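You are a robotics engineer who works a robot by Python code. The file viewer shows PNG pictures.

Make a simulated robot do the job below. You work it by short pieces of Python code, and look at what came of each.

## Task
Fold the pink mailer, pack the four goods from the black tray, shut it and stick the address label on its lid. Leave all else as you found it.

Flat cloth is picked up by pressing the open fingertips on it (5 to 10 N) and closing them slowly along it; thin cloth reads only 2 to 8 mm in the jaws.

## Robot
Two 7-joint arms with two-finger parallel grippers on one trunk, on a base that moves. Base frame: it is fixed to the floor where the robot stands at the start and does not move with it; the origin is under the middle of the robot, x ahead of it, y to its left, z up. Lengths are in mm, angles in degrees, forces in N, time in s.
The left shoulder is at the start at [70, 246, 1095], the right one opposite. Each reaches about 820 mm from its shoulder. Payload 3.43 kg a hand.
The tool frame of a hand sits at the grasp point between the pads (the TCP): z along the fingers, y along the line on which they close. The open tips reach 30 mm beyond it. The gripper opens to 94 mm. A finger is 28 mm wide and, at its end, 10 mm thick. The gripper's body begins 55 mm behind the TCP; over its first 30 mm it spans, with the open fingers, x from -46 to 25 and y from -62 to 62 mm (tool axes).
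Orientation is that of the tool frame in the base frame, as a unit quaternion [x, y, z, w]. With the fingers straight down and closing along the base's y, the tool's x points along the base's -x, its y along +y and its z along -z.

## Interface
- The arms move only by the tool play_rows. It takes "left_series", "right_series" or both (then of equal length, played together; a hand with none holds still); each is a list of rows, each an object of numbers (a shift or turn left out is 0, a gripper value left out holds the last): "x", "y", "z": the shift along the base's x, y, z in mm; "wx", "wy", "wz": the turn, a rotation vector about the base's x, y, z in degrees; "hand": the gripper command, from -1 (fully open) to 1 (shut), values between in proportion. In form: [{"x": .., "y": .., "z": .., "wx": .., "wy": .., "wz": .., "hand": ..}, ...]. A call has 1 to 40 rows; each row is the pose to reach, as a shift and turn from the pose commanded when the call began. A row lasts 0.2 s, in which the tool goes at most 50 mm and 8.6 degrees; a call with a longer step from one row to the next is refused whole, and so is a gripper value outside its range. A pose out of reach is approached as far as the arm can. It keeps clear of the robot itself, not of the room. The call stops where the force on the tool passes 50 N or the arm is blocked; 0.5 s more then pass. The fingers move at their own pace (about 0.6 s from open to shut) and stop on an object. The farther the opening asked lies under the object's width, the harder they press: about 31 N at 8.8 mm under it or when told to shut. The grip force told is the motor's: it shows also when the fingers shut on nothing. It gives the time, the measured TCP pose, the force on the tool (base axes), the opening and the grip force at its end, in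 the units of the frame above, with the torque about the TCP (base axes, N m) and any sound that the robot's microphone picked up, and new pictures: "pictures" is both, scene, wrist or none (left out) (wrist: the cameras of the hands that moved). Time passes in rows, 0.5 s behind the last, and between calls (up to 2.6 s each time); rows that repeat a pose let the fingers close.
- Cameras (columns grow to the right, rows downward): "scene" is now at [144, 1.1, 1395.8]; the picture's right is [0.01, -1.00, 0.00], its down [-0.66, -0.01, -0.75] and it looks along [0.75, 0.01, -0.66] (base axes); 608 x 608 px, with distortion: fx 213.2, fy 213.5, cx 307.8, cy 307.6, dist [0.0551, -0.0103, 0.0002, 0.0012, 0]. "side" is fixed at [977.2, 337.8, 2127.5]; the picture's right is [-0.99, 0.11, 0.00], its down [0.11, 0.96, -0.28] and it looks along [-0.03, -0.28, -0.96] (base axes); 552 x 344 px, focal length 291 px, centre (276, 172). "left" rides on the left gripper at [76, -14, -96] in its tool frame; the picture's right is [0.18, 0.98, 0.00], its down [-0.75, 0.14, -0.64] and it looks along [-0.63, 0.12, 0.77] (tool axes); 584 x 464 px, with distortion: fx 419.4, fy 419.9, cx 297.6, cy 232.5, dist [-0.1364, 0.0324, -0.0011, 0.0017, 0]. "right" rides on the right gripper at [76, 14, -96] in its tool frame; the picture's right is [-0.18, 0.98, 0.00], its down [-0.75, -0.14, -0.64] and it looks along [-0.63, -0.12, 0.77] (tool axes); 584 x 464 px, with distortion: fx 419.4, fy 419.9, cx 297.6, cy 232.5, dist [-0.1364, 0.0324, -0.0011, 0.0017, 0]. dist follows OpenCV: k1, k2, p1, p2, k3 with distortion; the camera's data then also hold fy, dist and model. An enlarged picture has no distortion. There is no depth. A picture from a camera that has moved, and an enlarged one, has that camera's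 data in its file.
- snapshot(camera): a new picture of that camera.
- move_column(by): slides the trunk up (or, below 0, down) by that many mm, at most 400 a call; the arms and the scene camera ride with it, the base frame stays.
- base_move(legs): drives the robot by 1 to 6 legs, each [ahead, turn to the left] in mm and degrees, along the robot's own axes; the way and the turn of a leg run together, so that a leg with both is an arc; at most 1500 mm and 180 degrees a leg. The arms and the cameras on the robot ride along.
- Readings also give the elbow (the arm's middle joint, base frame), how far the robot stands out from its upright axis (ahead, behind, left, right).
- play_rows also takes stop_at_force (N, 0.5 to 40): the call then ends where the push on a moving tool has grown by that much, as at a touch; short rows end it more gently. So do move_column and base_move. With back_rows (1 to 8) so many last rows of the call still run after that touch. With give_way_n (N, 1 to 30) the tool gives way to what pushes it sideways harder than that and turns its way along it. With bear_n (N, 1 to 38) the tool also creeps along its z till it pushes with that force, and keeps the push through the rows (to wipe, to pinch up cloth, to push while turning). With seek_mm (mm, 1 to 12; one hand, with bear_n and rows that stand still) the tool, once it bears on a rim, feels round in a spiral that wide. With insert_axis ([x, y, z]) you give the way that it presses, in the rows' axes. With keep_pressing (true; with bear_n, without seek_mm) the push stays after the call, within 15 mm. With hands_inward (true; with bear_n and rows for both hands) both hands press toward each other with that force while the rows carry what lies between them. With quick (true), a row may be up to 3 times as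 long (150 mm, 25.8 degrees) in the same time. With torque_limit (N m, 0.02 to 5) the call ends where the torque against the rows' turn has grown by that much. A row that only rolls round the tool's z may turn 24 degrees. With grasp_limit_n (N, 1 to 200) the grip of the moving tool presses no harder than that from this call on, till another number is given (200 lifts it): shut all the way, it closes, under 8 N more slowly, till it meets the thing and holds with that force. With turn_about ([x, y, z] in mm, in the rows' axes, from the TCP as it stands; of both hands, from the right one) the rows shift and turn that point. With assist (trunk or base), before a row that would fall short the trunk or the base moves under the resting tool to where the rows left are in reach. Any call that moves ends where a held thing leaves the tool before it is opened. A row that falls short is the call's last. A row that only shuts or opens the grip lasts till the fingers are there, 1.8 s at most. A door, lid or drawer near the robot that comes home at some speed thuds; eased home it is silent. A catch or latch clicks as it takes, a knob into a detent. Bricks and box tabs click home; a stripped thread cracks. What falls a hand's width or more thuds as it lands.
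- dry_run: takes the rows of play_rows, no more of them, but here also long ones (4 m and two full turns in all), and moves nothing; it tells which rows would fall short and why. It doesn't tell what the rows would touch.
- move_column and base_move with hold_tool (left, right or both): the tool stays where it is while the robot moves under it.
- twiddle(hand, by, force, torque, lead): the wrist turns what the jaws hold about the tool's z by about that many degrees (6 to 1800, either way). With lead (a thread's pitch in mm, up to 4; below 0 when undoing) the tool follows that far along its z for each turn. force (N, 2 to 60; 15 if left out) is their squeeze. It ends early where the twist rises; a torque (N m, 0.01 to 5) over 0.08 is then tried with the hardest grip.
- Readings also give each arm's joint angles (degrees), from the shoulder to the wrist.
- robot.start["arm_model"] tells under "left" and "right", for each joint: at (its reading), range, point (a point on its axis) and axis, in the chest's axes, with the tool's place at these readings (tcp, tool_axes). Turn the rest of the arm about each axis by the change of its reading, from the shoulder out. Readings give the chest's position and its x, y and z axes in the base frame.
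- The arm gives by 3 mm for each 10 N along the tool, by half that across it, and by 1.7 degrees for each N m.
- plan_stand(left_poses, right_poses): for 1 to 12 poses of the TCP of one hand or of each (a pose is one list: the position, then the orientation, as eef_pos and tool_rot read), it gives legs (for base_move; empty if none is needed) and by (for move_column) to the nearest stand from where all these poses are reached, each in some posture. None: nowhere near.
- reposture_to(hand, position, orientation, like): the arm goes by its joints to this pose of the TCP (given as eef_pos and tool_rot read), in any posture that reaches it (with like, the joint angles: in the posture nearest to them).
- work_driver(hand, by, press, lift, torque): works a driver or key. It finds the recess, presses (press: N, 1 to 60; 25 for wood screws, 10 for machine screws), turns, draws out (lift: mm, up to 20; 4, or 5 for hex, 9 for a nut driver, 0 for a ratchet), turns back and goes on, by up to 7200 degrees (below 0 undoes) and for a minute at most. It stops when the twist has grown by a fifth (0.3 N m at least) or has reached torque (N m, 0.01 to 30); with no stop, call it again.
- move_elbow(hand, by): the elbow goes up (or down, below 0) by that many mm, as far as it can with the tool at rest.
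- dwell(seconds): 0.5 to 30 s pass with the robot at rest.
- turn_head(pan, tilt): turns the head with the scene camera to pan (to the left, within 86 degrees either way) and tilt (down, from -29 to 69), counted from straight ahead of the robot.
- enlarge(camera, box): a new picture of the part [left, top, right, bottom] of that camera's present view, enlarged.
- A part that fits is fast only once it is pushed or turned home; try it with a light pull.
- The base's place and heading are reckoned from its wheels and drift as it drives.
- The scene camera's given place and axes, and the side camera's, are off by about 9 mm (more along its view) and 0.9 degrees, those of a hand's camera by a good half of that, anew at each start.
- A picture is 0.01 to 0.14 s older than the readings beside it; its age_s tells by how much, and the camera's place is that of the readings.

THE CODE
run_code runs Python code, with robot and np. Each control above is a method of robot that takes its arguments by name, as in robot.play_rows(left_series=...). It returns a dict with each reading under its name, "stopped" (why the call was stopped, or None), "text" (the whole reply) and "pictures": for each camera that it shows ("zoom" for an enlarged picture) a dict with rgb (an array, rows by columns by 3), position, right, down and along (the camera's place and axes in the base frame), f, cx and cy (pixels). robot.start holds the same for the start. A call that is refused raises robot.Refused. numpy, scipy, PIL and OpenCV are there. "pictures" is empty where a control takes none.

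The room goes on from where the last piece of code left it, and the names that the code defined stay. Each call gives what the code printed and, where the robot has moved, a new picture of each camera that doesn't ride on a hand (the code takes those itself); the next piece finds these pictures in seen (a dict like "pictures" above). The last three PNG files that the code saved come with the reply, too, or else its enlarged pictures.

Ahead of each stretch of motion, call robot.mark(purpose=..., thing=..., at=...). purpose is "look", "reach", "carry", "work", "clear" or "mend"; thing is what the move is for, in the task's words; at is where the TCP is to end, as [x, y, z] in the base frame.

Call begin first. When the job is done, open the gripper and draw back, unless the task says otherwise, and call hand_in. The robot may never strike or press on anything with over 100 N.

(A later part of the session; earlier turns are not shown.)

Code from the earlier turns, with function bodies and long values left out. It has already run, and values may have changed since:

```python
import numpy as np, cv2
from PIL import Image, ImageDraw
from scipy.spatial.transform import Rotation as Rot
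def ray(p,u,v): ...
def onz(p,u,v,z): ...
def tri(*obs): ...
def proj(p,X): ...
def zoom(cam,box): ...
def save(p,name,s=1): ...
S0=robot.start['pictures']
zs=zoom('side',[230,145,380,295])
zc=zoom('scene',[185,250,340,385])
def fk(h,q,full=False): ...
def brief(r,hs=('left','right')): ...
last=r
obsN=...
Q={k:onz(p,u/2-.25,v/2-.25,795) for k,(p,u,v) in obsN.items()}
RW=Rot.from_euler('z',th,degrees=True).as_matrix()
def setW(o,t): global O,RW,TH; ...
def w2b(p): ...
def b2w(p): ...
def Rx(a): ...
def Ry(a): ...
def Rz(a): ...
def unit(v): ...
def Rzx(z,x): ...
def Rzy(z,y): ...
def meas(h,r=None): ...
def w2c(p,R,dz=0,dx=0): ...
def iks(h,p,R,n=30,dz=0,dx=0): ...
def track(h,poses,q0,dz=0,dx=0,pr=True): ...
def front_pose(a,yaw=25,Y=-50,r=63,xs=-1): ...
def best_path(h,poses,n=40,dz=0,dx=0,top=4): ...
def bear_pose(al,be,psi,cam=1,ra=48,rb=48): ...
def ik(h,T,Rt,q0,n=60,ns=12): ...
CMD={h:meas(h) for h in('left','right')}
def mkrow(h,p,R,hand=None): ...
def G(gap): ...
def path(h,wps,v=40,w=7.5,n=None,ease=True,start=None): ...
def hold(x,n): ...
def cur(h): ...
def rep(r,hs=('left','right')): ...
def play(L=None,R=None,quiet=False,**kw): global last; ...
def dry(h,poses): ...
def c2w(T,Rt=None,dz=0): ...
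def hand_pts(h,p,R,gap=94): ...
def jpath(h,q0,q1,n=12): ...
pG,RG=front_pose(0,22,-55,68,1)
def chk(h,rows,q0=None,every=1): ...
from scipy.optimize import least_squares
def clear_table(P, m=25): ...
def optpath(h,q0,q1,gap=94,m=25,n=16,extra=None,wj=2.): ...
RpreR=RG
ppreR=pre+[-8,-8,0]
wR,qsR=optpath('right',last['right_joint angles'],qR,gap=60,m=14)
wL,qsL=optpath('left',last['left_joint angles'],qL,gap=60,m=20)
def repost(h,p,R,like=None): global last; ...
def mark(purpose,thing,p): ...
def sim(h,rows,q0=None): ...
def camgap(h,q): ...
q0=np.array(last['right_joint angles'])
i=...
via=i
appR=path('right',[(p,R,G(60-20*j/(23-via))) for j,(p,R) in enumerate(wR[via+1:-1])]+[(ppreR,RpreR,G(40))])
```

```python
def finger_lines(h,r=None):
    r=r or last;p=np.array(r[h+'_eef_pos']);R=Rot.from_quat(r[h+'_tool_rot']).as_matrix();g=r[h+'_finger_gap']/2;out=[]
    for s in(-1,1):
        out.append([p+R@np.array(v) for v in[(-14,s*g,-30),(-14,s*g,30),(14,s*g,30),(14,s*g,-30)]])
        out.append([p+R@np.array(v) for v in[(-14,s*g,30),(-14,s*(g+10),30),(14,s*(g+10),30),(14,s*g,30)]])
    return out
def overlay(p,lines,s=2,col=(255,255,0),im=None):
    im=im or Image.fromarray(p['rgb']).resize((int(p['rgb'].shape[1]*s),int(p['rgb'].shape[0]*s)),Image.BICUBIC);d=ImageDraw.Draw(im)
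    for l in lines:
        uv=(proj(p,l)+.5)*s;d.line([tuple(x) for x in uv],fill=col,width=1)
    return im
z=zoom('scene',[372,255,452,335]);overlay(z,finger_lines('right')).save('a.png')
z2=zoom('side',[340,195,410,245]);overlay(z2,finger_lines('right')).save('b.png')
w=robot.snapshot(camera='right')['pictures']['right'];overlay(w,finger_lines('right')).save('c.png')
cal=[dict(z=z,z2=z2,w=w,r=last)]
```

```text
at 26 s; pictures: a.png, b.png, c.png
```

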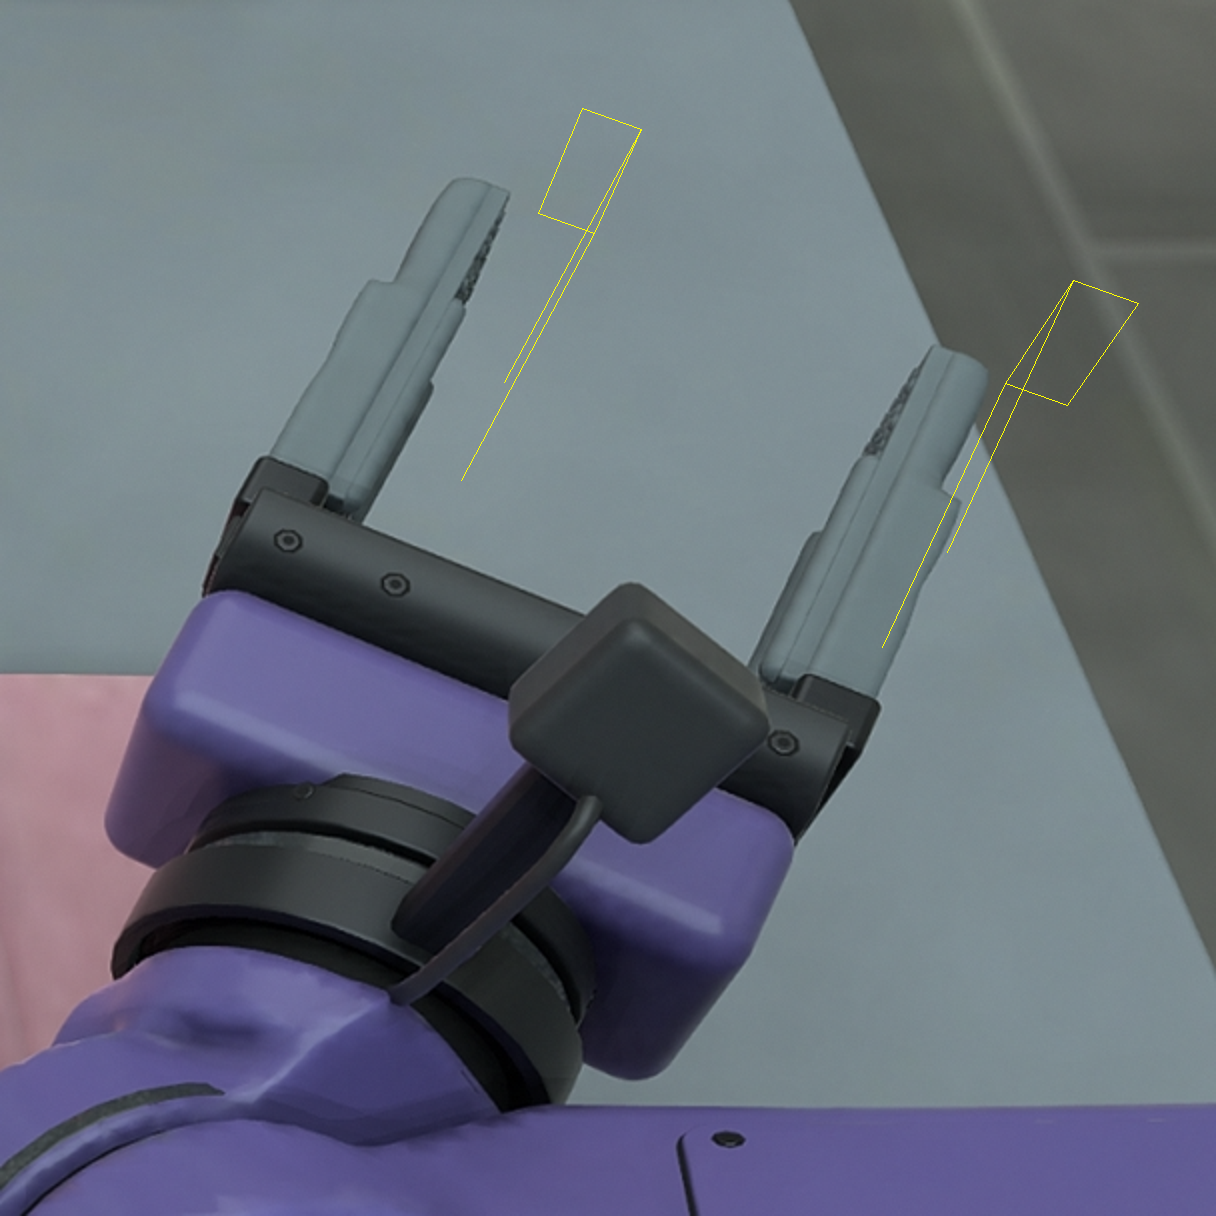

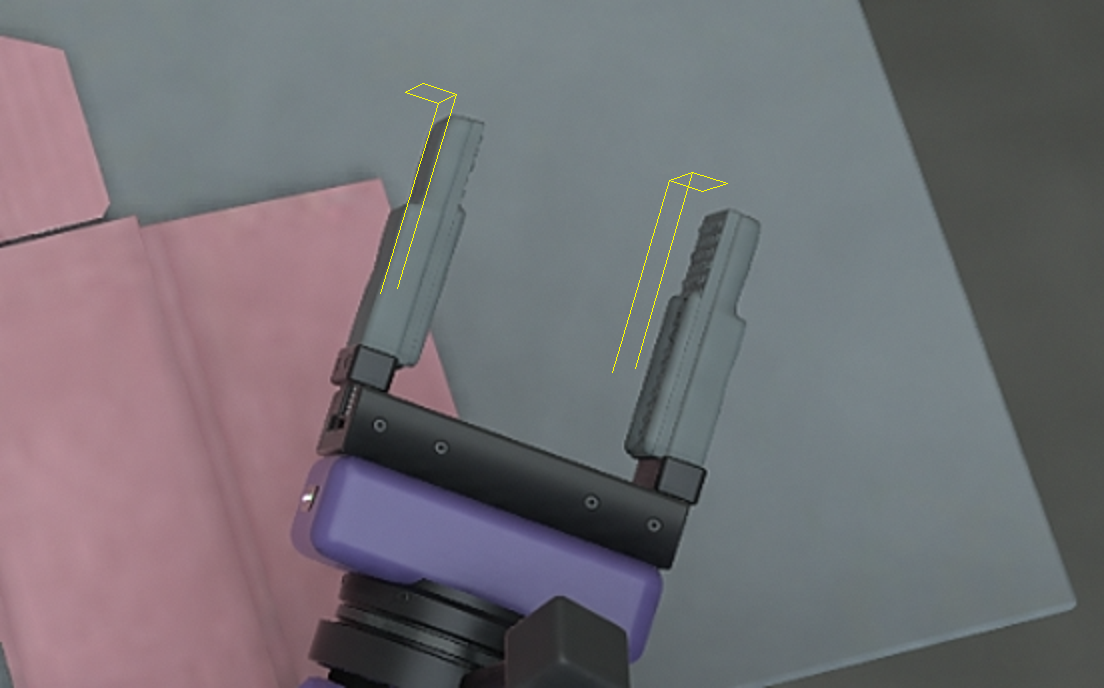

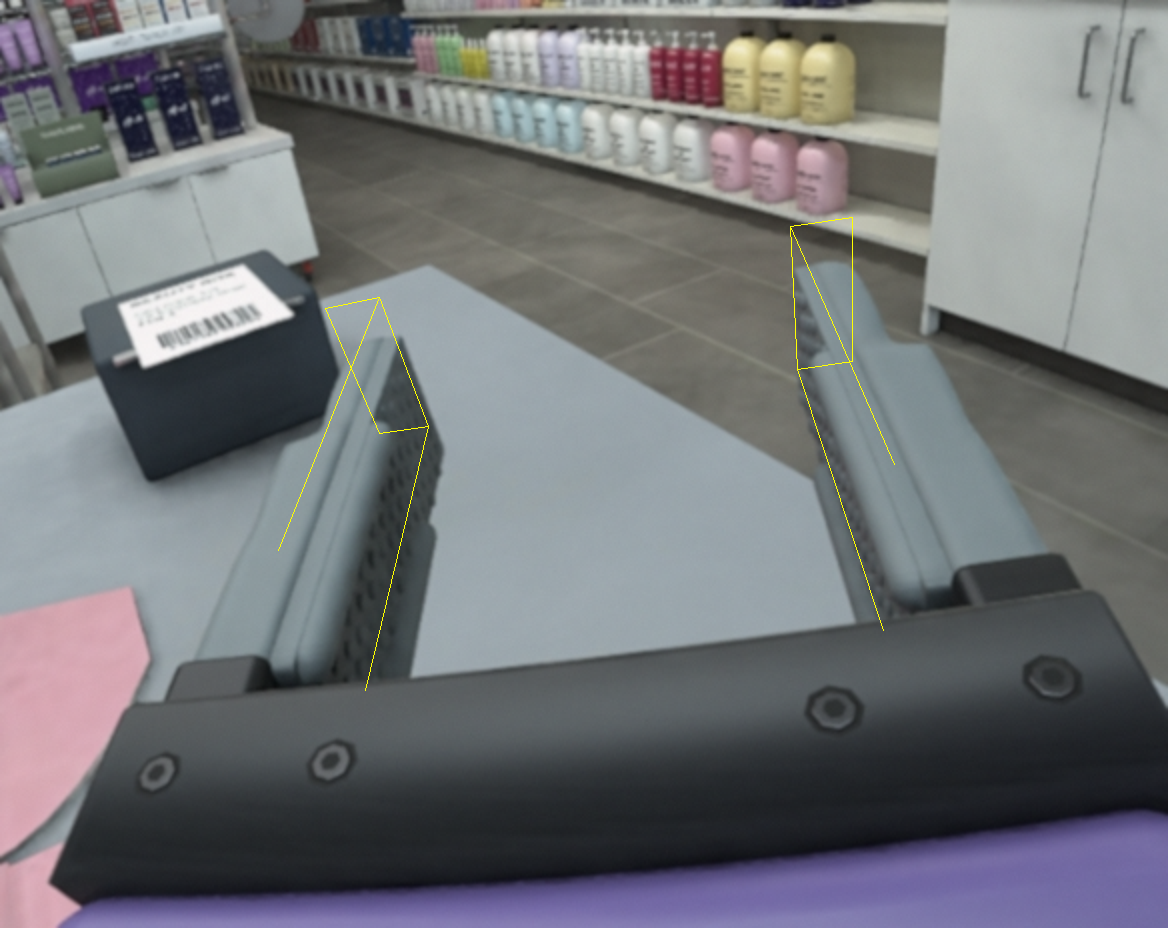

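```python
OBS=[]  # (camera key, picture, u, v, point key, sigma px, hand reading or None, at start?)
def add(cam,p,s,d,sig=.6,r=None,start=False):
    for k,(u,v) in d.items(): OBS.append((cam,p,(u+.5)/s-.5,(v+.5)/s-.5,k,sig*(2.5 if 'tip' in k else 1),r,start))
for k,(p,u,v) in obsN.items():
    if not k.startswith(('edge','tuck')): add('scene',p,2,{k:(u,v)},1.0)
add('side',zs,2.5,{'sRF':(1078,546),'sRB':(1020,362),'sLF':(352,727),'sLB':(314,534),'fR':(907,708),'fL':(592,790),'lR':(733,131),'lL':(461,191),'wR1':(822,148),'wR2':(839,211),'wL1':(388,247),'wL2':(402,316),'eFR1':(994,660),'eFR2':(969,686),'eFL1':(486,789),'eFL2':(524,798),'eBL1':(408,421),'eBL2':(436,398),'eBR1':(888,307),'eBR2':(855,299),'notch':(749,735),'slLB_b':(528,501),'slLB_f':(537,542),'slLF_b':(553,610),'slLF_f':(563,653),'slRB_b':(824,428),'slRB_f':(835,469),'slRF_b':(854,534),'slRF_f':(865,577)},.6)
add('scene',zc,2,{'sRF':(184,989),'sRB':(543,956),'sLF':(377,261),'sLB':(599,249),'fR':(81,718),'fL':(193,415),'lR':(1038,631),'lL':(982,374),'wR1':(996,735),'wR2':(878,744),'wL1':(918,315),'wL2':(833,320),'eFR1':(77,834),'eFR2':(63,795),'eFL1':(250,341),'eFL2':(220,364),'eBL1':(699,316),'eBL2':(718,338),'eBR1':(699,782),'eBR2':(724,739),'notch':(163,548),'slLB_b':(562,395),'slLB_f':(507,398),'slLF_b':(420,404),'slLF_f':(364,406),'slRB_b':(534,676),'slRB_f':(467,681),'slRF_b':(361,689),'slRF_f':(292,695)},.9,start=True)
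add('scene',z,2,{'right:s1':(288,540),'right:s2':(395,584),'right:s4':(784,743),'right:tip-':(510,192),'right:tip+':(934,346)},1.2,r=last)
add('side',z2,2,{'right:s1':(380,425),'right:s2':(441,447),'right:s3':(591,502),'right:s4':(654,525),'right:tip-':(484,122),'right:tip+':(729,210)},1,r=last)
add('right',w,2,{'right:s1':(158,773),'right:s2':(332,762),'right:s3':(833,708),'right:s4':(1052,677),'right:tip-':(399,338),'right:tip+':(798,274),'wR1':(131,588),'wR2':(149,660)},1,r=last)
add('left',S0['left'],1,{'left:s1':(48,388),'left:s2':(174,405),'left:s3':(460,431),'left:s4':(555,433),'left:tip-':(159,134),'left:tip+':(439,183)},1,r=robot.start)
add('right',S0['right'],1,{'right:tip-':(754-584,175),'right:tip+':(1018-584,131)},1,r=robot.start)
CAMS=['scene','side','left','right'];ERR={c:np.zeros(6) for c in CAMS}
def corr(cam,p,e=None,odo=None):
    e=ERR[cam] if e is None else e
    Rc=np.stack([p['right'],p['down'],p['along']],1);o=np.array(p['position'])+Rc@e[:3];Rc=Rc@Rot.from_rotvec(e[3:],degrees=True).as_matrix()
    if odo is not None: o=Rz(odo[2])@(o-[800,300,0])+[800+odo[0],300+odo[1],0];Rc=Rz(odo[2])@Rc
    d=dict(p);d.update(position=o,right=Rc[:,0],down=Rc[:,1],along=Rc[:,2]);return d
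ZPRIOR=(795,20)
def bundle():
    global PT,Z0,GF
    keys=sorted({o[4] for o in OBS if ':' not in o[4]});ix={k:i for i,k in enumerate(keys)}
    x0=np.r_[np.concatenate([ERR[c] for c in CAMS]),0,0,0,795,44,26,22,-62,12.5,30,np.concatenate([np.r_[Q[k][:2],0] for k in keys])]
    groups={}
    for o in OBS: groups.setdefault((o[0],id(o[1])),[]).append(o)
    def f(x):
        res=[];a,b,sx,sz,tx,tz=x[28:34];P=x[34:].reshape(-1,3)
        for (cam,_),os_ in groups.items():
            i=CAMS.index(cam);c=corr(cam,os_[0][1],x[6*i:6*i+6],x[24:27] if os_[0][7] else None);X=[]
            for o in os_:
                k=o[4]
                if ':' in k:
                    h,n=k.split(':');g=o[6][h+'_finger_gap']/2
                    v={'s1':(sx,-a,sz),'s2':(sx,-b,sz),'s3':(sx,b,sz),'s4':(sx,a,sz),'tip-':(tx,-g,tz),'tip+':(tx,g,tz)}[n]
                    X.append(np.array(o[6][h+'_eef_pos'])+Rot.from_quat(o[6][h+'_tool_rot']).apply(v))
                else: X.append(P[ix[k]]+[0,0,x[27]])
            res.append(((proj(c,X)-np.array([o[2:4] for o in os_]))/np.array([o[5] for o in os_])[:,None]).ravel())
        pri=np.r_[[7,7,10,.7,.7,.7],[20,20,12,.8,.8,2],[3.5,3.5,5,.4,.4,.4],[3.5,3.5,5,.4,.4,.4],30,30,3]
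        return np.r_[np.concatenate(res),x[:27]/pri,(x[27]-ZPRIOR[0])/ZPRIOR[1],(tx-13)/1,(tz-29.5)/.7,[P[ix[k],2]/(.2 if k.startswith(('sl','b')) else 2) for k in keys]]
    s=least_squares(f,x0,loss='soft_l1');x=s.x;cov=np.linalg.inv(s.jac.T@s.jac);sd_=np.sqrt(np.diag(cov))
    for i,c in enumerate(CAMS): ERR[c]=x[6*i:6*i+6].copy();print(c,np.round(ERR[c],2),np.round(sd_[6*i:6*i+6],1))
    Z0=x[27];GF=x[28:34];print('odo',x[24:27],'z0 %.1f +- %.1f'%(Z0,sd_[27]),'grip',GF,'rms',np.sqrt(np.mean(s.fun**2)),'xy sd',sd_[34:36])
    PT={k:x[34+3*i:37+3*i]+[0,0,Z0] for k,i in ix.items()}
    Cc=np.mean([PT[k] for k in PT if k.startswith('sl')],0)
    yl=np.mean([PT[k] for k in PT if k.startswith('slL')],0)-np.mean([PT[k] for k in PT if k.startswith('slR')],0)
    print('centre',Cc,'in W',b2w(Cc),'th',np.degrees(np.arctan2(yl[1],yl[0]))-90);return Cc,np.degrees(np.arctan2(yl[1],yl[0]))-90
Cc,tc=bundle()
print({k:np.round(Rz(tc).T@(PT[k]-Cc),1).tolist() for k in PT})
```

```text
scene [ 9.  -1.6 -9.2  0.5  0.6 -0.2] [2.6 1.6 3.  0.1 0.2 0.2]
side [-1.2  4.6 15.   0.2 -0.3 -1.3] [5.6 8.2 7.2 0.4 0.2 0.2]
left [ 1.1 -5.7  2.7  0.3  0.1 -0.4] [0.5 1.3 1.3 0.4 0.3 0.2]
right [-2.1 -2.4 -7.9  0.2  0.   0.2] [0.5 1.2 1.4 0.2 0.2 0.2]
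odo [2.7 0.5 1.3] z0 801.9 +- 2.6 grip [ 39.2  21.5  22.1 -63.1  12.6  29.3] rms 0.44712826032720027 xy sd [2.5 2. ]
centre [839.1 274.3 801.9] in W [  3.4 -16.5   8.9] th -81.53957300425523
{'bBLe': [81.0, 122.3, -0.0], 'bBRe': [80.8, -122.6, -0.0], 'bFLe': [-81.7, 122.3, -0.0], 'bFRe': [-81.7, -122.4, -0.0], 'bwL': [155.5, 121.9, -0.0], 'bwR': [155.8, -122.0, -0.0], 'eBL1': [138.9, 196.0, -0.9], 'eBL2': [151.3, 171.6, -1.0], 'eBL3': [85.3, 195.7, -0.0], 'eBR1': [138.4, -196.3, -0.3], 'eBR2': [150.3, -171.8, 0.5], 'eBR3': [85.0, -195.8, -0.0], 'eFL1': [-138.1, 196.1, -0.1], 'eFL2': [-150.9, 170.8, 0.4], 'eFL3': [-85.6, 195.9, -0.0], 'eFR1': [-138.4, -196.0, -0.2], 'eFR2': [-151.2, -171.2, -0.4], 'eFR3': [-85.5, -196.0, -0.0], 'fL': [-156.2, 122.0, 0.2], 'fR': [-155.9, -122.0, -0.6], 'hL': [158.3, 114.5, -0.0], 'hR': [157.5, -114.8, -0.0], 'lL': [311.1, 114.2, -1.0], 'lR': [309.8, -114.8, 0.1], 'notch': [-145.8, -0.2, 0.6], 'oLB': [79.6, 203.1, -0.0], 'oLF': [-80.3, 202.9, -0.0], 'oRB': [79.3, -203.3, -0.0], 'oRF': [-80.4, -203.1, -0.0], 'sLB': [72.3, 284.6, 0.2], 'sLF': [-72.9, 284.3, -0.1], 'sRB': [72.8, -285.5, -0.2], 'sRF': [-73.1, -285.0, -0.5], 'slLB_b': [57.6, 118.5, -0.0], 'slLB_f': [25.6, 118.7, -0.0], 'slLF_b': [-25.5, 118.7, -0.0], 'slLF_f': [-57.7, 118.6, 0.0], 'slRB_b': [57.8, -118.8, 0.0], 'slRB_f': [25.5, -118.6, 0.0], 'slRF_b': [-25.3, -118.7, 0.0], 'slRF_f': [-58.0, -118.4, -0.0], 'wL1': [278.9, 181.9, 0.2], 'wL2': [223.6, 182.0, 0.1], 'wR1': [278.9, -182.6, -0.4], 'wR2': [223.2, -181.9, -0.1]}
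at 26 s; pictures: none, as the robot has not moved
```

```python
def resetW(o,t):
    b={h:(w2b(CMD[h][0]),RW@CMD[h][1]) for h in CMD};setW(o,t)
    for h in b: CMD[h]=(b2w(b[h][0]),RW.T@b[h][1])
resetW([Cc[0],Cc[1],800.],tc)
def front_pose(a,yaw=22,Y=-50,r=68,xs=1):
    R0=Rzx([np.cos(np.radians(yaw)),np.sin(np.radians(yaw)),0],[0,xs,0])
    return np.array([-80,0,1.])+Ry(a)@np.array([-r,Y,0]),Ry(a)@R0
def bear_pose(al,be,psi,cam=1,ra=48,rb=48):
    a=Rx(al)@np.array([0,1.,0]);b=np.array([1.,0,0]);Rb=Ry(-be)
    p=np.array([80,0,1.])+Rb@(np.array([0,122,0])+a*ra+b*rb)
    z=-(a*np.cos(np.radians(psi))+b*np.sin(np.radians(psi)))
    return p,Rb@Rzx(z,b*cam)
pG,RG=front_pose(0);ppreR=pG-RG[:,2]*52;RpreR=RG
appR=path('right',[(p+[-6,8,4],R,G(68-28*j/9)) for j,(p,R) in enumerate(wR[15:-1])]+[(ppreR,RG,G(40))])
pE,RE=bear_pose(27,0,15,1);ppreL=pE+[8,85,30]
appL=path('left',[(p+np.array([-3,16,0])*(1-i/23)+[0,0,8],R,G(94-64*i/24)) for i,(p,R) in enumerate(wL[1:-1])]+[(ppreL,RE,G(28))])
print(len(appR),len(appL),sim('right',appR)[1],sim('left',appL)[1])
dry('right',appR+[(pG,RG)]);dry('left',appL)
print(np.round([clear_table(hand_pts('right',x[0],x[1],47*(1-x[2]))).min() for x in appR]))
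print(np.round([clear_table(hand_pts('left',x[0],x[1],47*(1-x[2]))).min() for x in appL]))
```

```text
15 31 1.8245692498319386 29
right 16 rows: every row is in reach
left 31 rows: left hand would fall short: row 30, 31 (row 30: joint 7 at its end (1 is at the shoulder); short by 10.0 mm and 4.0 degrees; another posture of the arm reaches the last pose; with assist the robot looks for a place from which the rows are in reach)
[90. 87. 77. 69. 61. 53. 42. 30. 19. 14. 26. 21.  3.  2.  7.]
[244. 232. 212. 192. 173. 154. 136. 117. 100.  83.  68.  55.  45.  37.  32.  29.  28.  30.  32.  36.  35.  35.  36.  38.  41.  43.  45.  45.  43.  27.  17.]
at 26 s; pictures: scene, side
```

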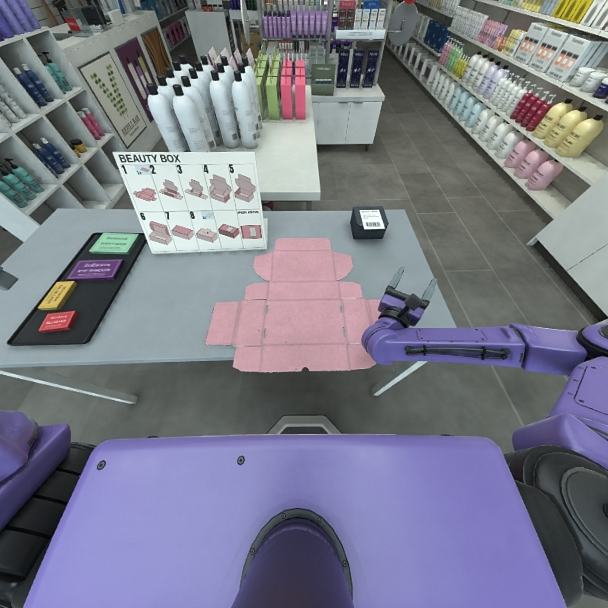

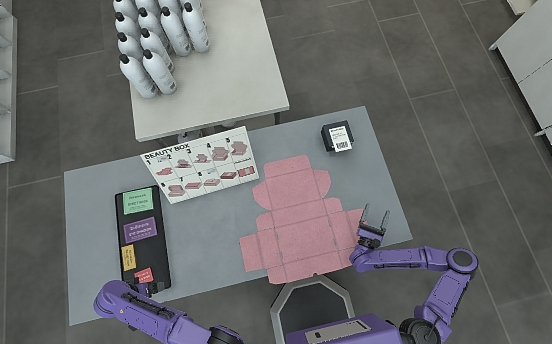

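```python
def dryok(h,poses):
    assert len(poses)<=40
    t=robot.dry_run(**{h+'_series':[mkrow(h,x[0],x[1]) for x in poses]})['text'];return ('every row' in t),t
ppreR=pG-RG[:,2]*60
appR=path('right',[(p+[-6-1.6*j,8,4+j],R,G(68-28*j/9)) for j,(p,R) in enumerate(wR[15:-1])]+[(ppreR,RG,G(40))])
print(np.round([clear_table(hand_pts('right',x[0],x[1],47*(1-x[2]))).min() for x in appR]),dryok('right',appR+[(pG,RG)]))
seq=[bear_pose(27,0,15,1)]+[bear_pose(30-30*b/120,b,15,1) for b in (40,80,120)]+[bear_pose(0,90,15,1),bear_pose(60,90,45,1),bear_pose(120,90,70,1)]
ppreL=pE+[8,85,36]
for off in [(0,0,0),(-3,16,8),(0,0,15),(-15,0,0),(15,0,0),(0,-15,0),(0,0,-8),(0,25,0),(-30,0,10),(-30,-20,10)]:
    a=path('left',[(p+np.array([-3,16,-7])*(1-i/23)+np.array(off)*np.sin(np.pi*(i+1)/24),R,G(94-64*i/24)) for i,(p,R) in enumerate(wL[1:-1])]+[(ppreL,RE,G(28))])
    qs,cl=sim('left',a);print(off,len(a),cl,None if qs is None else np.round(qs[-1]),dryok('left',a+seq)[1][:110])
```

```text
[90. 87. 78. 70. 63. 56. 46. 35. 26. 21. 37. 29. 10. 11. 15.] (True, 'every row is in reach')
(0, 0, 0) 31 17.323125085247995 [ 82.  41.  72.  48. 129. 108. -50.] every row is in reach
(-3, 16, 8) 31 29 None left hand would fall short: row 30, 31, 32 (row 30: joint 7 at its end (1 is at the shoulder); short by 7.0 mm
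(0, 0, 15) 31 29 None left hand would fall short: row 30, 31, 32 (row 30: joint 7 at its end (1 is at the shoulder); short by 7.0 mm
(-15, 0, 0) 31 17.323125085247995 [ 82.  41.  72.  48. 129. 108. -50.] every row is in reach
(15, 0, 0) 31 29 None left hand would fall short: row 30, 31, 32 (row 30: joint 7 at its end (1 is at the shoulder); short by 7.0 mm
(0, -15, 0) 31 17.323125085247995 [ 82.  41.  73.  48. 129. 108. -50.] every row is in reach
(0, 0, -8) 31 9.837359306000124 [ 82.  41.  72.  48. 129. 108. -50.] every row is in reach
(0, 25, 0) 31 29 None left hand would fall short: row 30, 31, 32 (row 30: joint 7 at its end (1 is at the shoulder); short by 7.0 mm
(-30, 0, 10) 31 22.60673352253327 [ 83.  41.  71.  48. 130. 108. -50.] every row is in reach
(-30, -20, 10) 31 22.60673352253327 [ 82.  41.  72.  48. 129. 108. -50.] every row is in reach
at 26 s; pictures: scene, side
```

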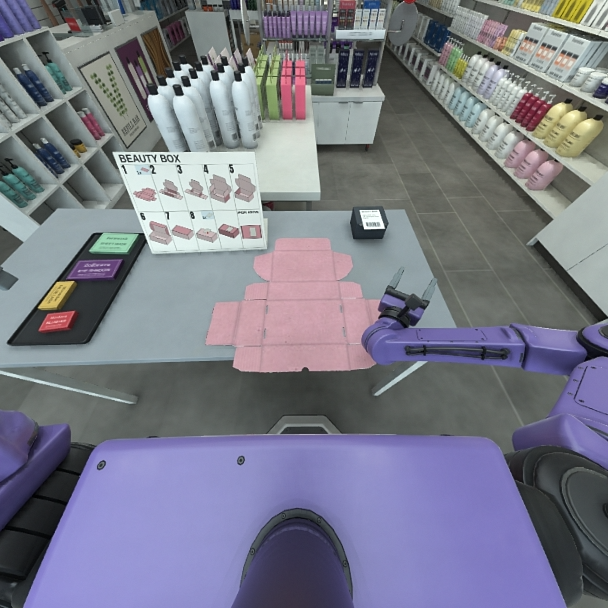

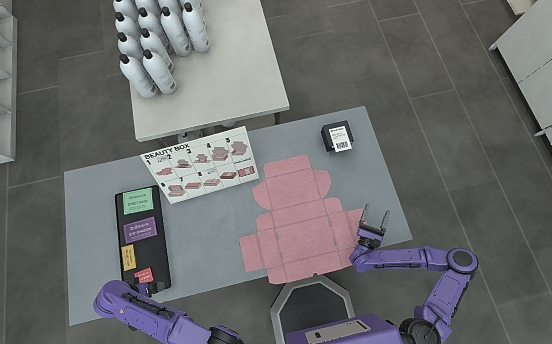

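```python
off=(-30,-12,14)
appL=path('left',[(p+np.array([-3,16,-7])*(1-i/23)+np.array(off)*np.sin(np.pi*(i+1)/24),R,G(94-64*i/24)) for i,(p,R) in enumerate(wL[1:-1])]+[(ppreL,RE,G(28))])
ok,t=dryok('left',appL+seq);print(t);assert ok
appR=path('right',[(p+[-6-1.6*j,8,4+j],R,G(68-28*j/9)) for j,(p,R) in enumerate(wR[15:-1])]+[(ppreR,RG,G(40))],n=24)
mark('reach','pink mailer: front wall and back ear',ppreR)
r=play(L=appL,R=appR,pictures='wrist')
wl,wr_=r['pictures']['left'],r['pictures']['right']
def blank_lines():
    g=lambda *ks:[PT[k] for k in ks]
    return [g('fL','fR'),g('fL','eFL2','eFL1','eFL3','bFLe'),g('fR','eFR2','eFR1','eFR3','bFRe'),g('oLF','sLF','sLB','oLB'),g('oRF','sRF','sRB','oRB'),g('bBLe','eBL3','eBL1','eBL2','bwL'),g('bBRe','eBR3','eBR1','eBR2','bwR'),g('wL2','wL1','lL','lR','wR1','wR2'),g('slLB_b','slLB_f'),g('slLF_b','slLF_f'),g('slRB_b','slRB_f'),g('slRF_b','slRF_f')]
overlay(corr('left',wl),blank_lines()+finger_lines('left')).save('a.png')
overlay(corr('right',wr_),blank_lines()+finger_lines('right')).save('b.png')
z=zoom('scene',[190,230,370,410]);overlay(corr('scene',z),blank_lines()+finger_lines('right')+finger_lines('left')).save('c.png')
```

```text
every row is in reach
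t=33.5 stop=None
 left p [136.3 249.5  59.6] dp [ 0.3 -0.2  0.8] dw [-0.2  0.1  0. ] F [-0.9 -0.3  0.1] M [-0.02, 0.0, 0.0] gap 28.0 gf 0.0 q [95, 37, 45, 50, 150, 107, -56]
 right p [-202.3  -72.7   -1.8] dp [ 1.3 -0.2 -2.8] dw [-0.2 -0.   0. ] F [ 0.5 -0.2  0.1] M [-0.0, 0.04, 0.01] gap 41.3 gf 0.0 q [49, 44, 42, 136, -119, 119, -25]
 left joints allow a turn about the tool's z of: [120.0, -230.0]
 right joints allow a turn about the tool's z of: [220.0, -160.0]
at 34 s; pictures: scene, side, a.png, b.png, c.png
```

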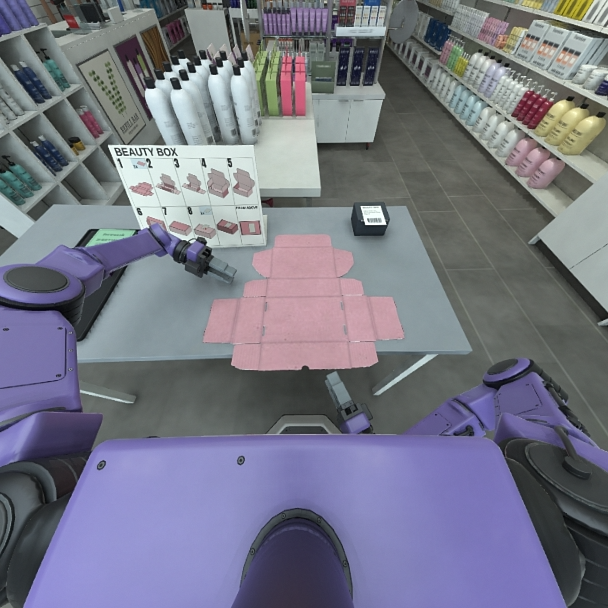

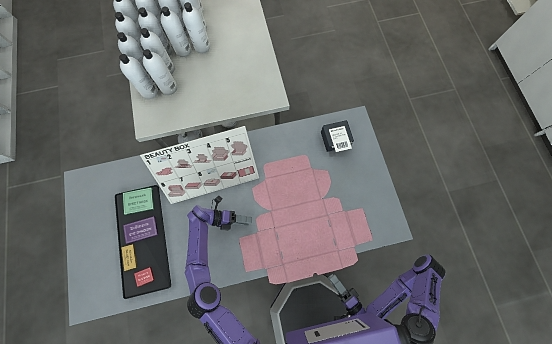

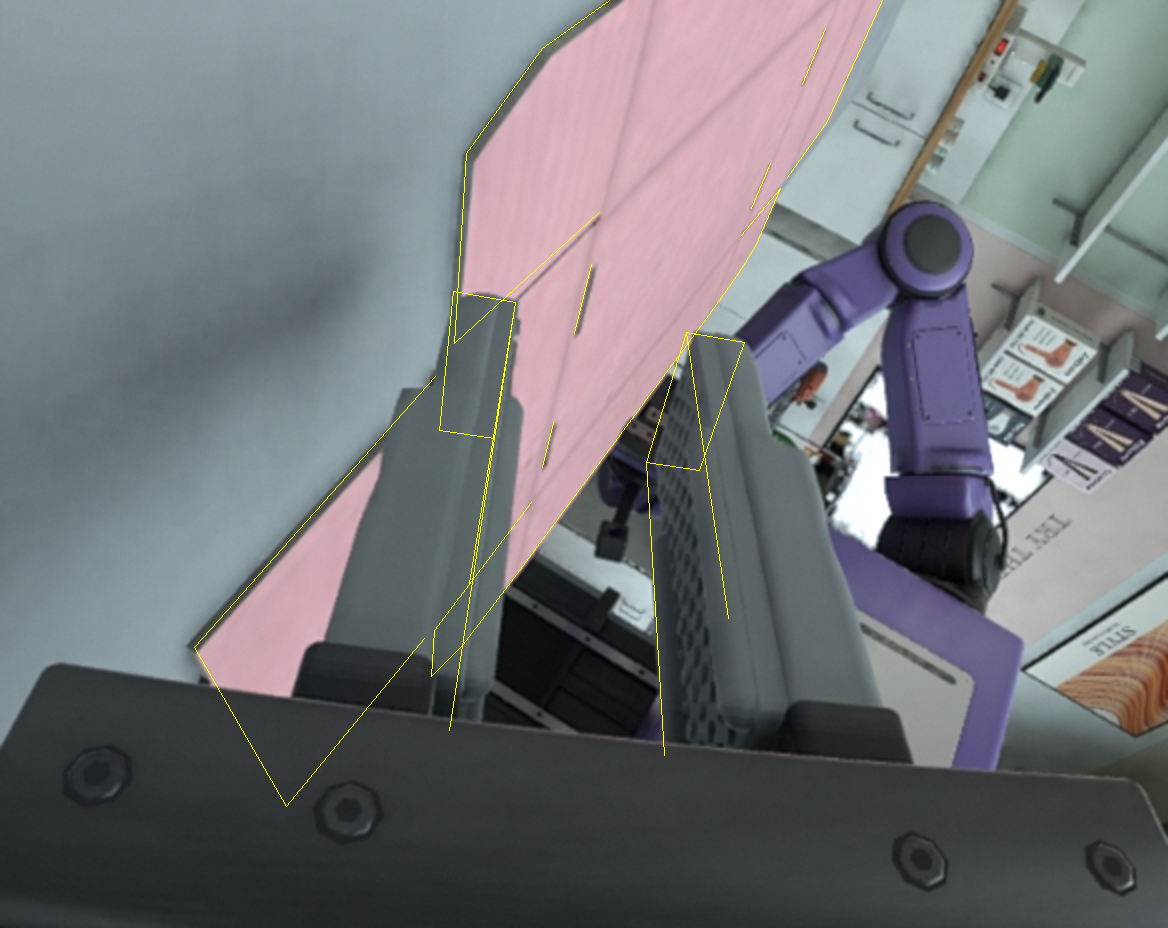

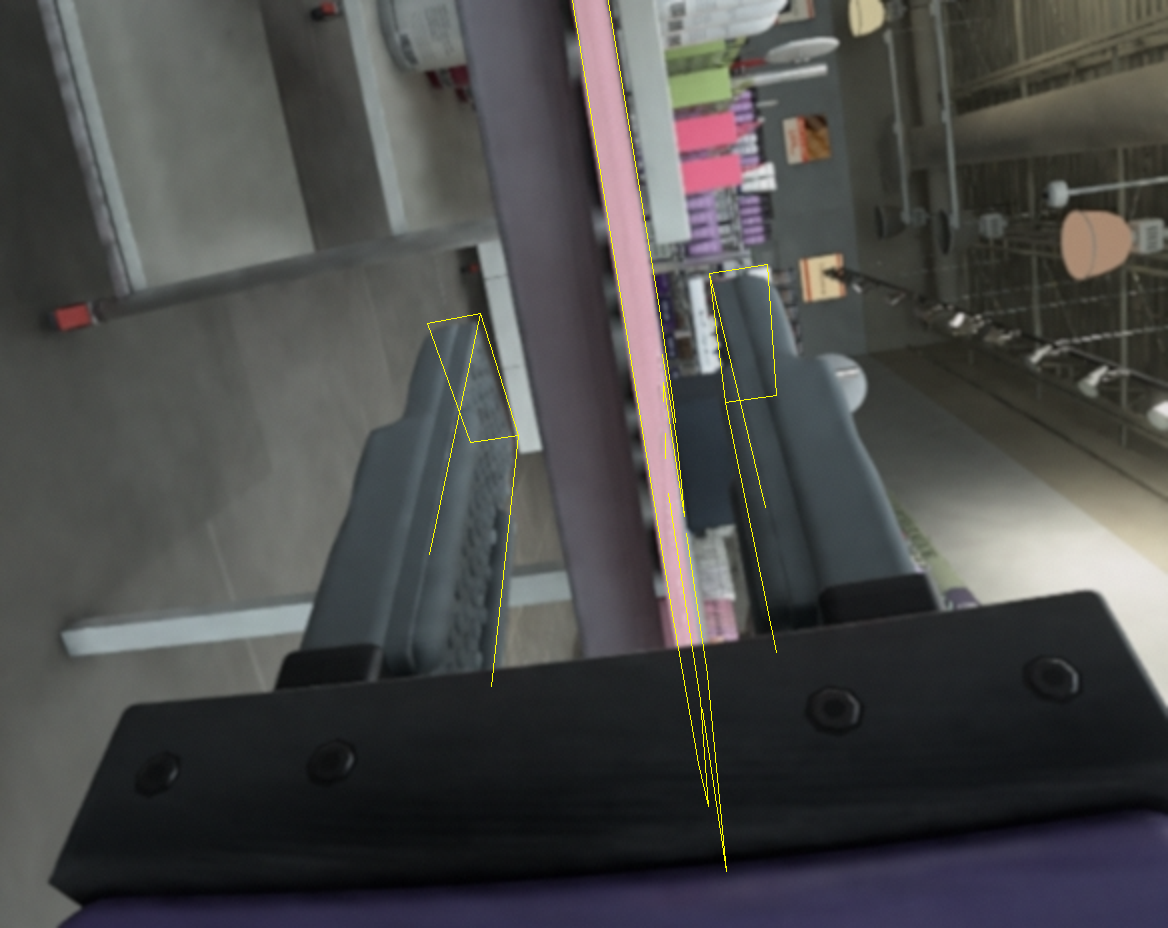

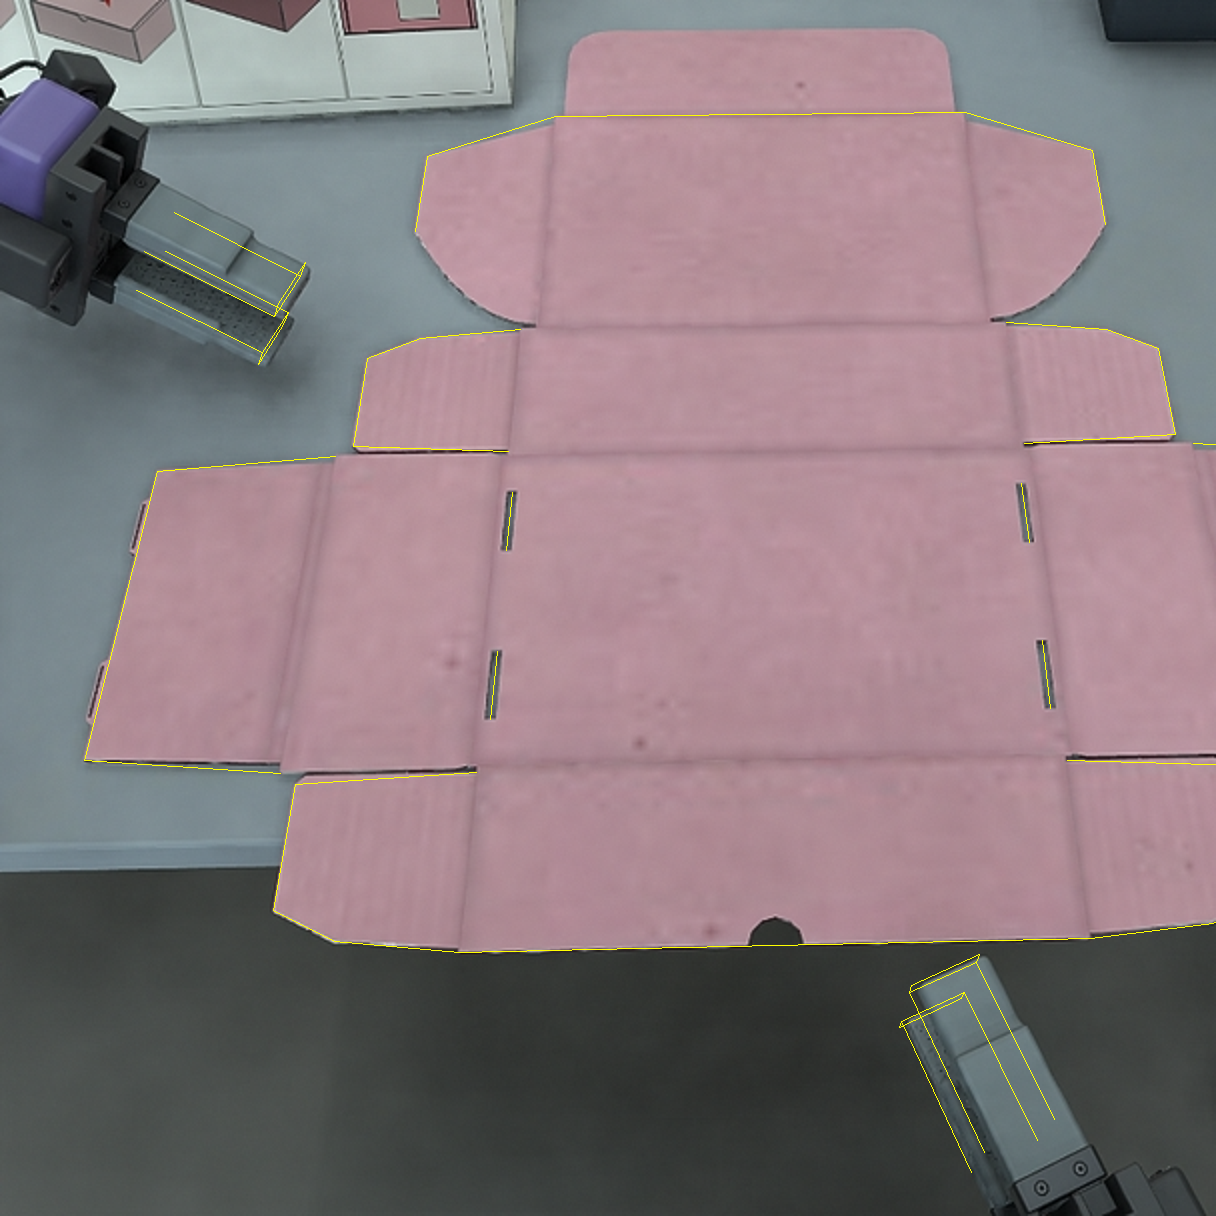

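```python
add('left',wl,2,{'eBL1':(476,160),'eBL2':(549,58),'sLB':(203,655),'slLB_b':(592,267),'slLB_f':(577,336),'slLF_b':(553,426),'slLF_f':(545,470),'bBLe':(600,217),'left:tip-':(515,303),'left:tip+':(689,335)},1.2,r=last)
add('scene',z,2,{'left:tip+':(309,268),'left:tip-':(293,315),'right:tip+':(915,990),'sLB':(157,472),'sLF':(85,759),'wR1':(1092,151),'wL1':(428,157),'fR':(1089,937),'fL':(459,950),'notch':(776,917),'eFL1':(274,909),'eBR1':(1159,349)},1.,r=last)
Cc,tc=bundle()
s=robot.snapshot(camera='right');print(s['text'])
print(last['chest position'],last['trunk travel left (down, up)'])
save(zoom('right',[250,60,390,300]),'a.png',1.5)
```

```text
scene [  7.9  -1.  -10.9   0.5   0.6  -0.2] [2.  1.2 1.2 0.1 0.1 0.1]
side [-2.2  0.6 14.1 -0.  -0.3 -1.3] [5.4 6.3 2.6 0.3 0.2 0.1]
left [ 1.1 -5.8  2.3  0.2  0.1 -0.5] [0.4 0.8 1.  0.2 0.2 0.2]
right [-1.9 -2.3 -8.4  0.3 -0.1  0.2] [0.4 0.8 1.1 0.2 0.2 0.2]
odo [4.6 0.7 1.3] z0 803.3 +- 0.7 grip [ 39.3  21.5  22.3 -63.5  13.   29.3] rms 0.48080021800589584 xy sd [1. 1.]
centre [839.9 275.3 803.3] in W [-0.8  0.9  3.3] th -81.56844203108587
taken
[790.2, 716.6, 1079.8] [-660.0, 180.0]
at 34 s; pictures: a.png
```

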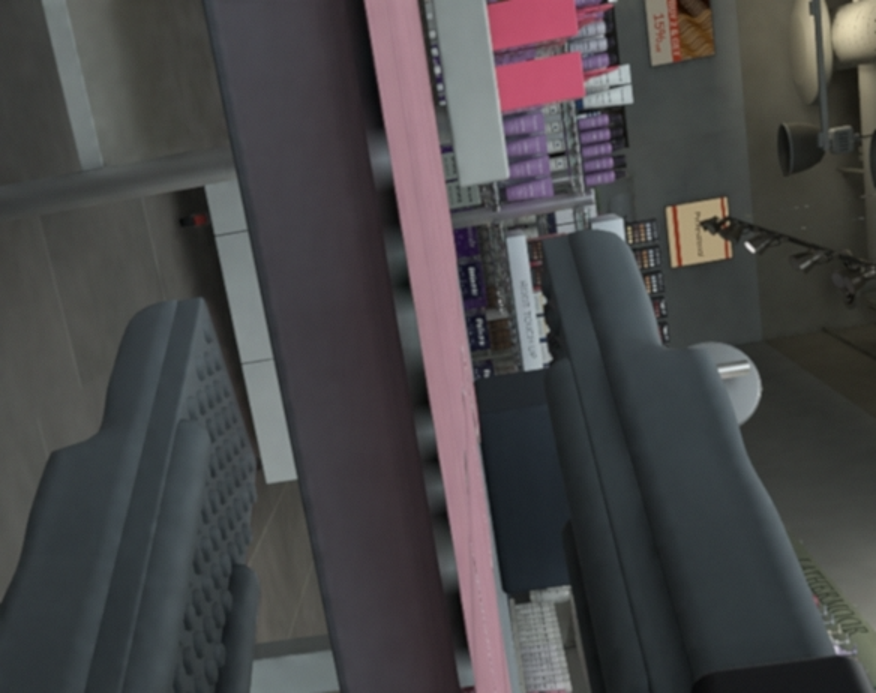

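```python
resetW([Cc[0],Cc[1],801.],tc)
pG,RG=front_pose(0)
mark('reach','pink mailer: front wall',pG)
r=play(R=path('right',[(pG,RG,G(16))],v=18))
```

```text
t=35.3 stop=None
 left p [137.1 248.8  58.6] dp [ 0.4 -0.1  0.8] dw [-0.2  0.1  0. ] F [ 0.2  0.1 -0.1] M [-0.03, -0.01, -0.02] gap 28.0 gf 0.0 q [95, 37, 45, 50, 150, 107, -56]
 right p [-146.8  -50.1    0. ] dp [ 1.2 -0.1 -1. ] dw [-0.1 -0.3 -0. ] F [ 0.9 -0.1  0.4] M [-0.0, -0.03, -0.03] gap 16.0 gf 0.0 q [57, 38, 46, 133, -105, 116, -20]
 right joints allow a turn about the tool's z of: [210.0, -150.0]
at 35 s; pictures: scene, side
```

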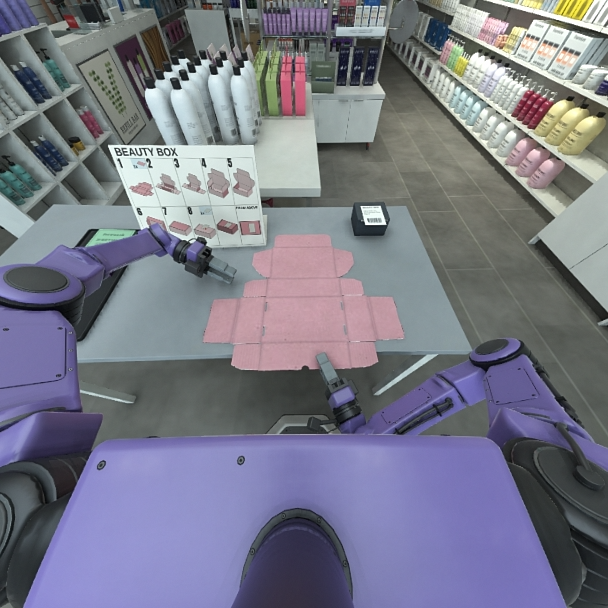

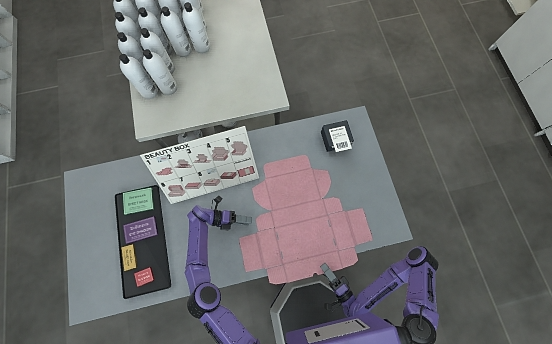

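```python
def about(pose,c,Rm): c=np.array(c,float);return (c+Rm@(pose[0]-c),Rm@pose[1])
pG=pG+[0,0,1.]
mark('work','pink mailer',pG+[0,0,6])
r=play(R=[(pG,RG,1)],grasp_limit_n=24)
rollR=about((pG,RG),[0,-125,0],Rx(4.5))
r=play(R=path('right',[(rollR[0],rollR[1],1)],n=4))
wl=robot.snapshot(camera='left')['pictures']['left']
def tf(lines,c,Rm): c=w2b(c);Rb=RW@Rm@RW.T;return [[c+Rb@(p-c) for p in l] for l in lines]
overlay(corr('left',wl),tf(blank_lines(),[0,-125,0],Rx(4.5))+finger_lines('left')).save('a.png')
z=zoom('scene',[190,230,410,400]);overlay(corr('scene',z),tf(blank_lines(),[0,-125,0],Rx(4.5))).save('b.png')
```

```text
t=35.9 stop=None
 left p [137.1 248.8  58.6] dp [ 0.4 -0.1  0.8] dw [-0.2  0.1  0. ] F [-0.   0.5 -0.5] M [-0.02, 0.01, -0.02] gap 28.0 gf 0.0 q [95, 37, 45, 50, 150, 107, -56]
 right p [-148.   -50.     1.4] dp [-0.   0.  -0.6] dw [-0.2 -0.1  0.1] F [0.6 0.1 0.3] M [-0.0, 0.05, 0.0] gap 7.3 gf 20.1 q [57, 38, 46, 133, -104, 116, -20]
 right joints allow a turn about the tool's z of: [210.0, -150.0]
t=37.1 stop=None
 left p [137.2 248.7  58.5] dp [ 0.5 -0.2  0.7] dw [-0.2  0.1  0. ] F [ 0.2 -0.4  0.6] M [-0.0, 0.05, -0.03] gap 28.0 gf 0.0 q [95, 37, 45, 50, 150, 107, -56]
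 right p [-147.3  -49.7    8. ] dp [0.7 0.7 0.1] dw [-0.7 -0.3  0.1] F [-0.3 -0.3 -0.4] M [-0.2, -0.01, 0.02] gap 7.0 gf 27.8 q [57, 39, 46, 133, -106, 117, -18]
 right joints allow a turn about the tool's z of: [200.0, -160.0]
at 37 s; pictures: scene, side, a.png, b.png
```

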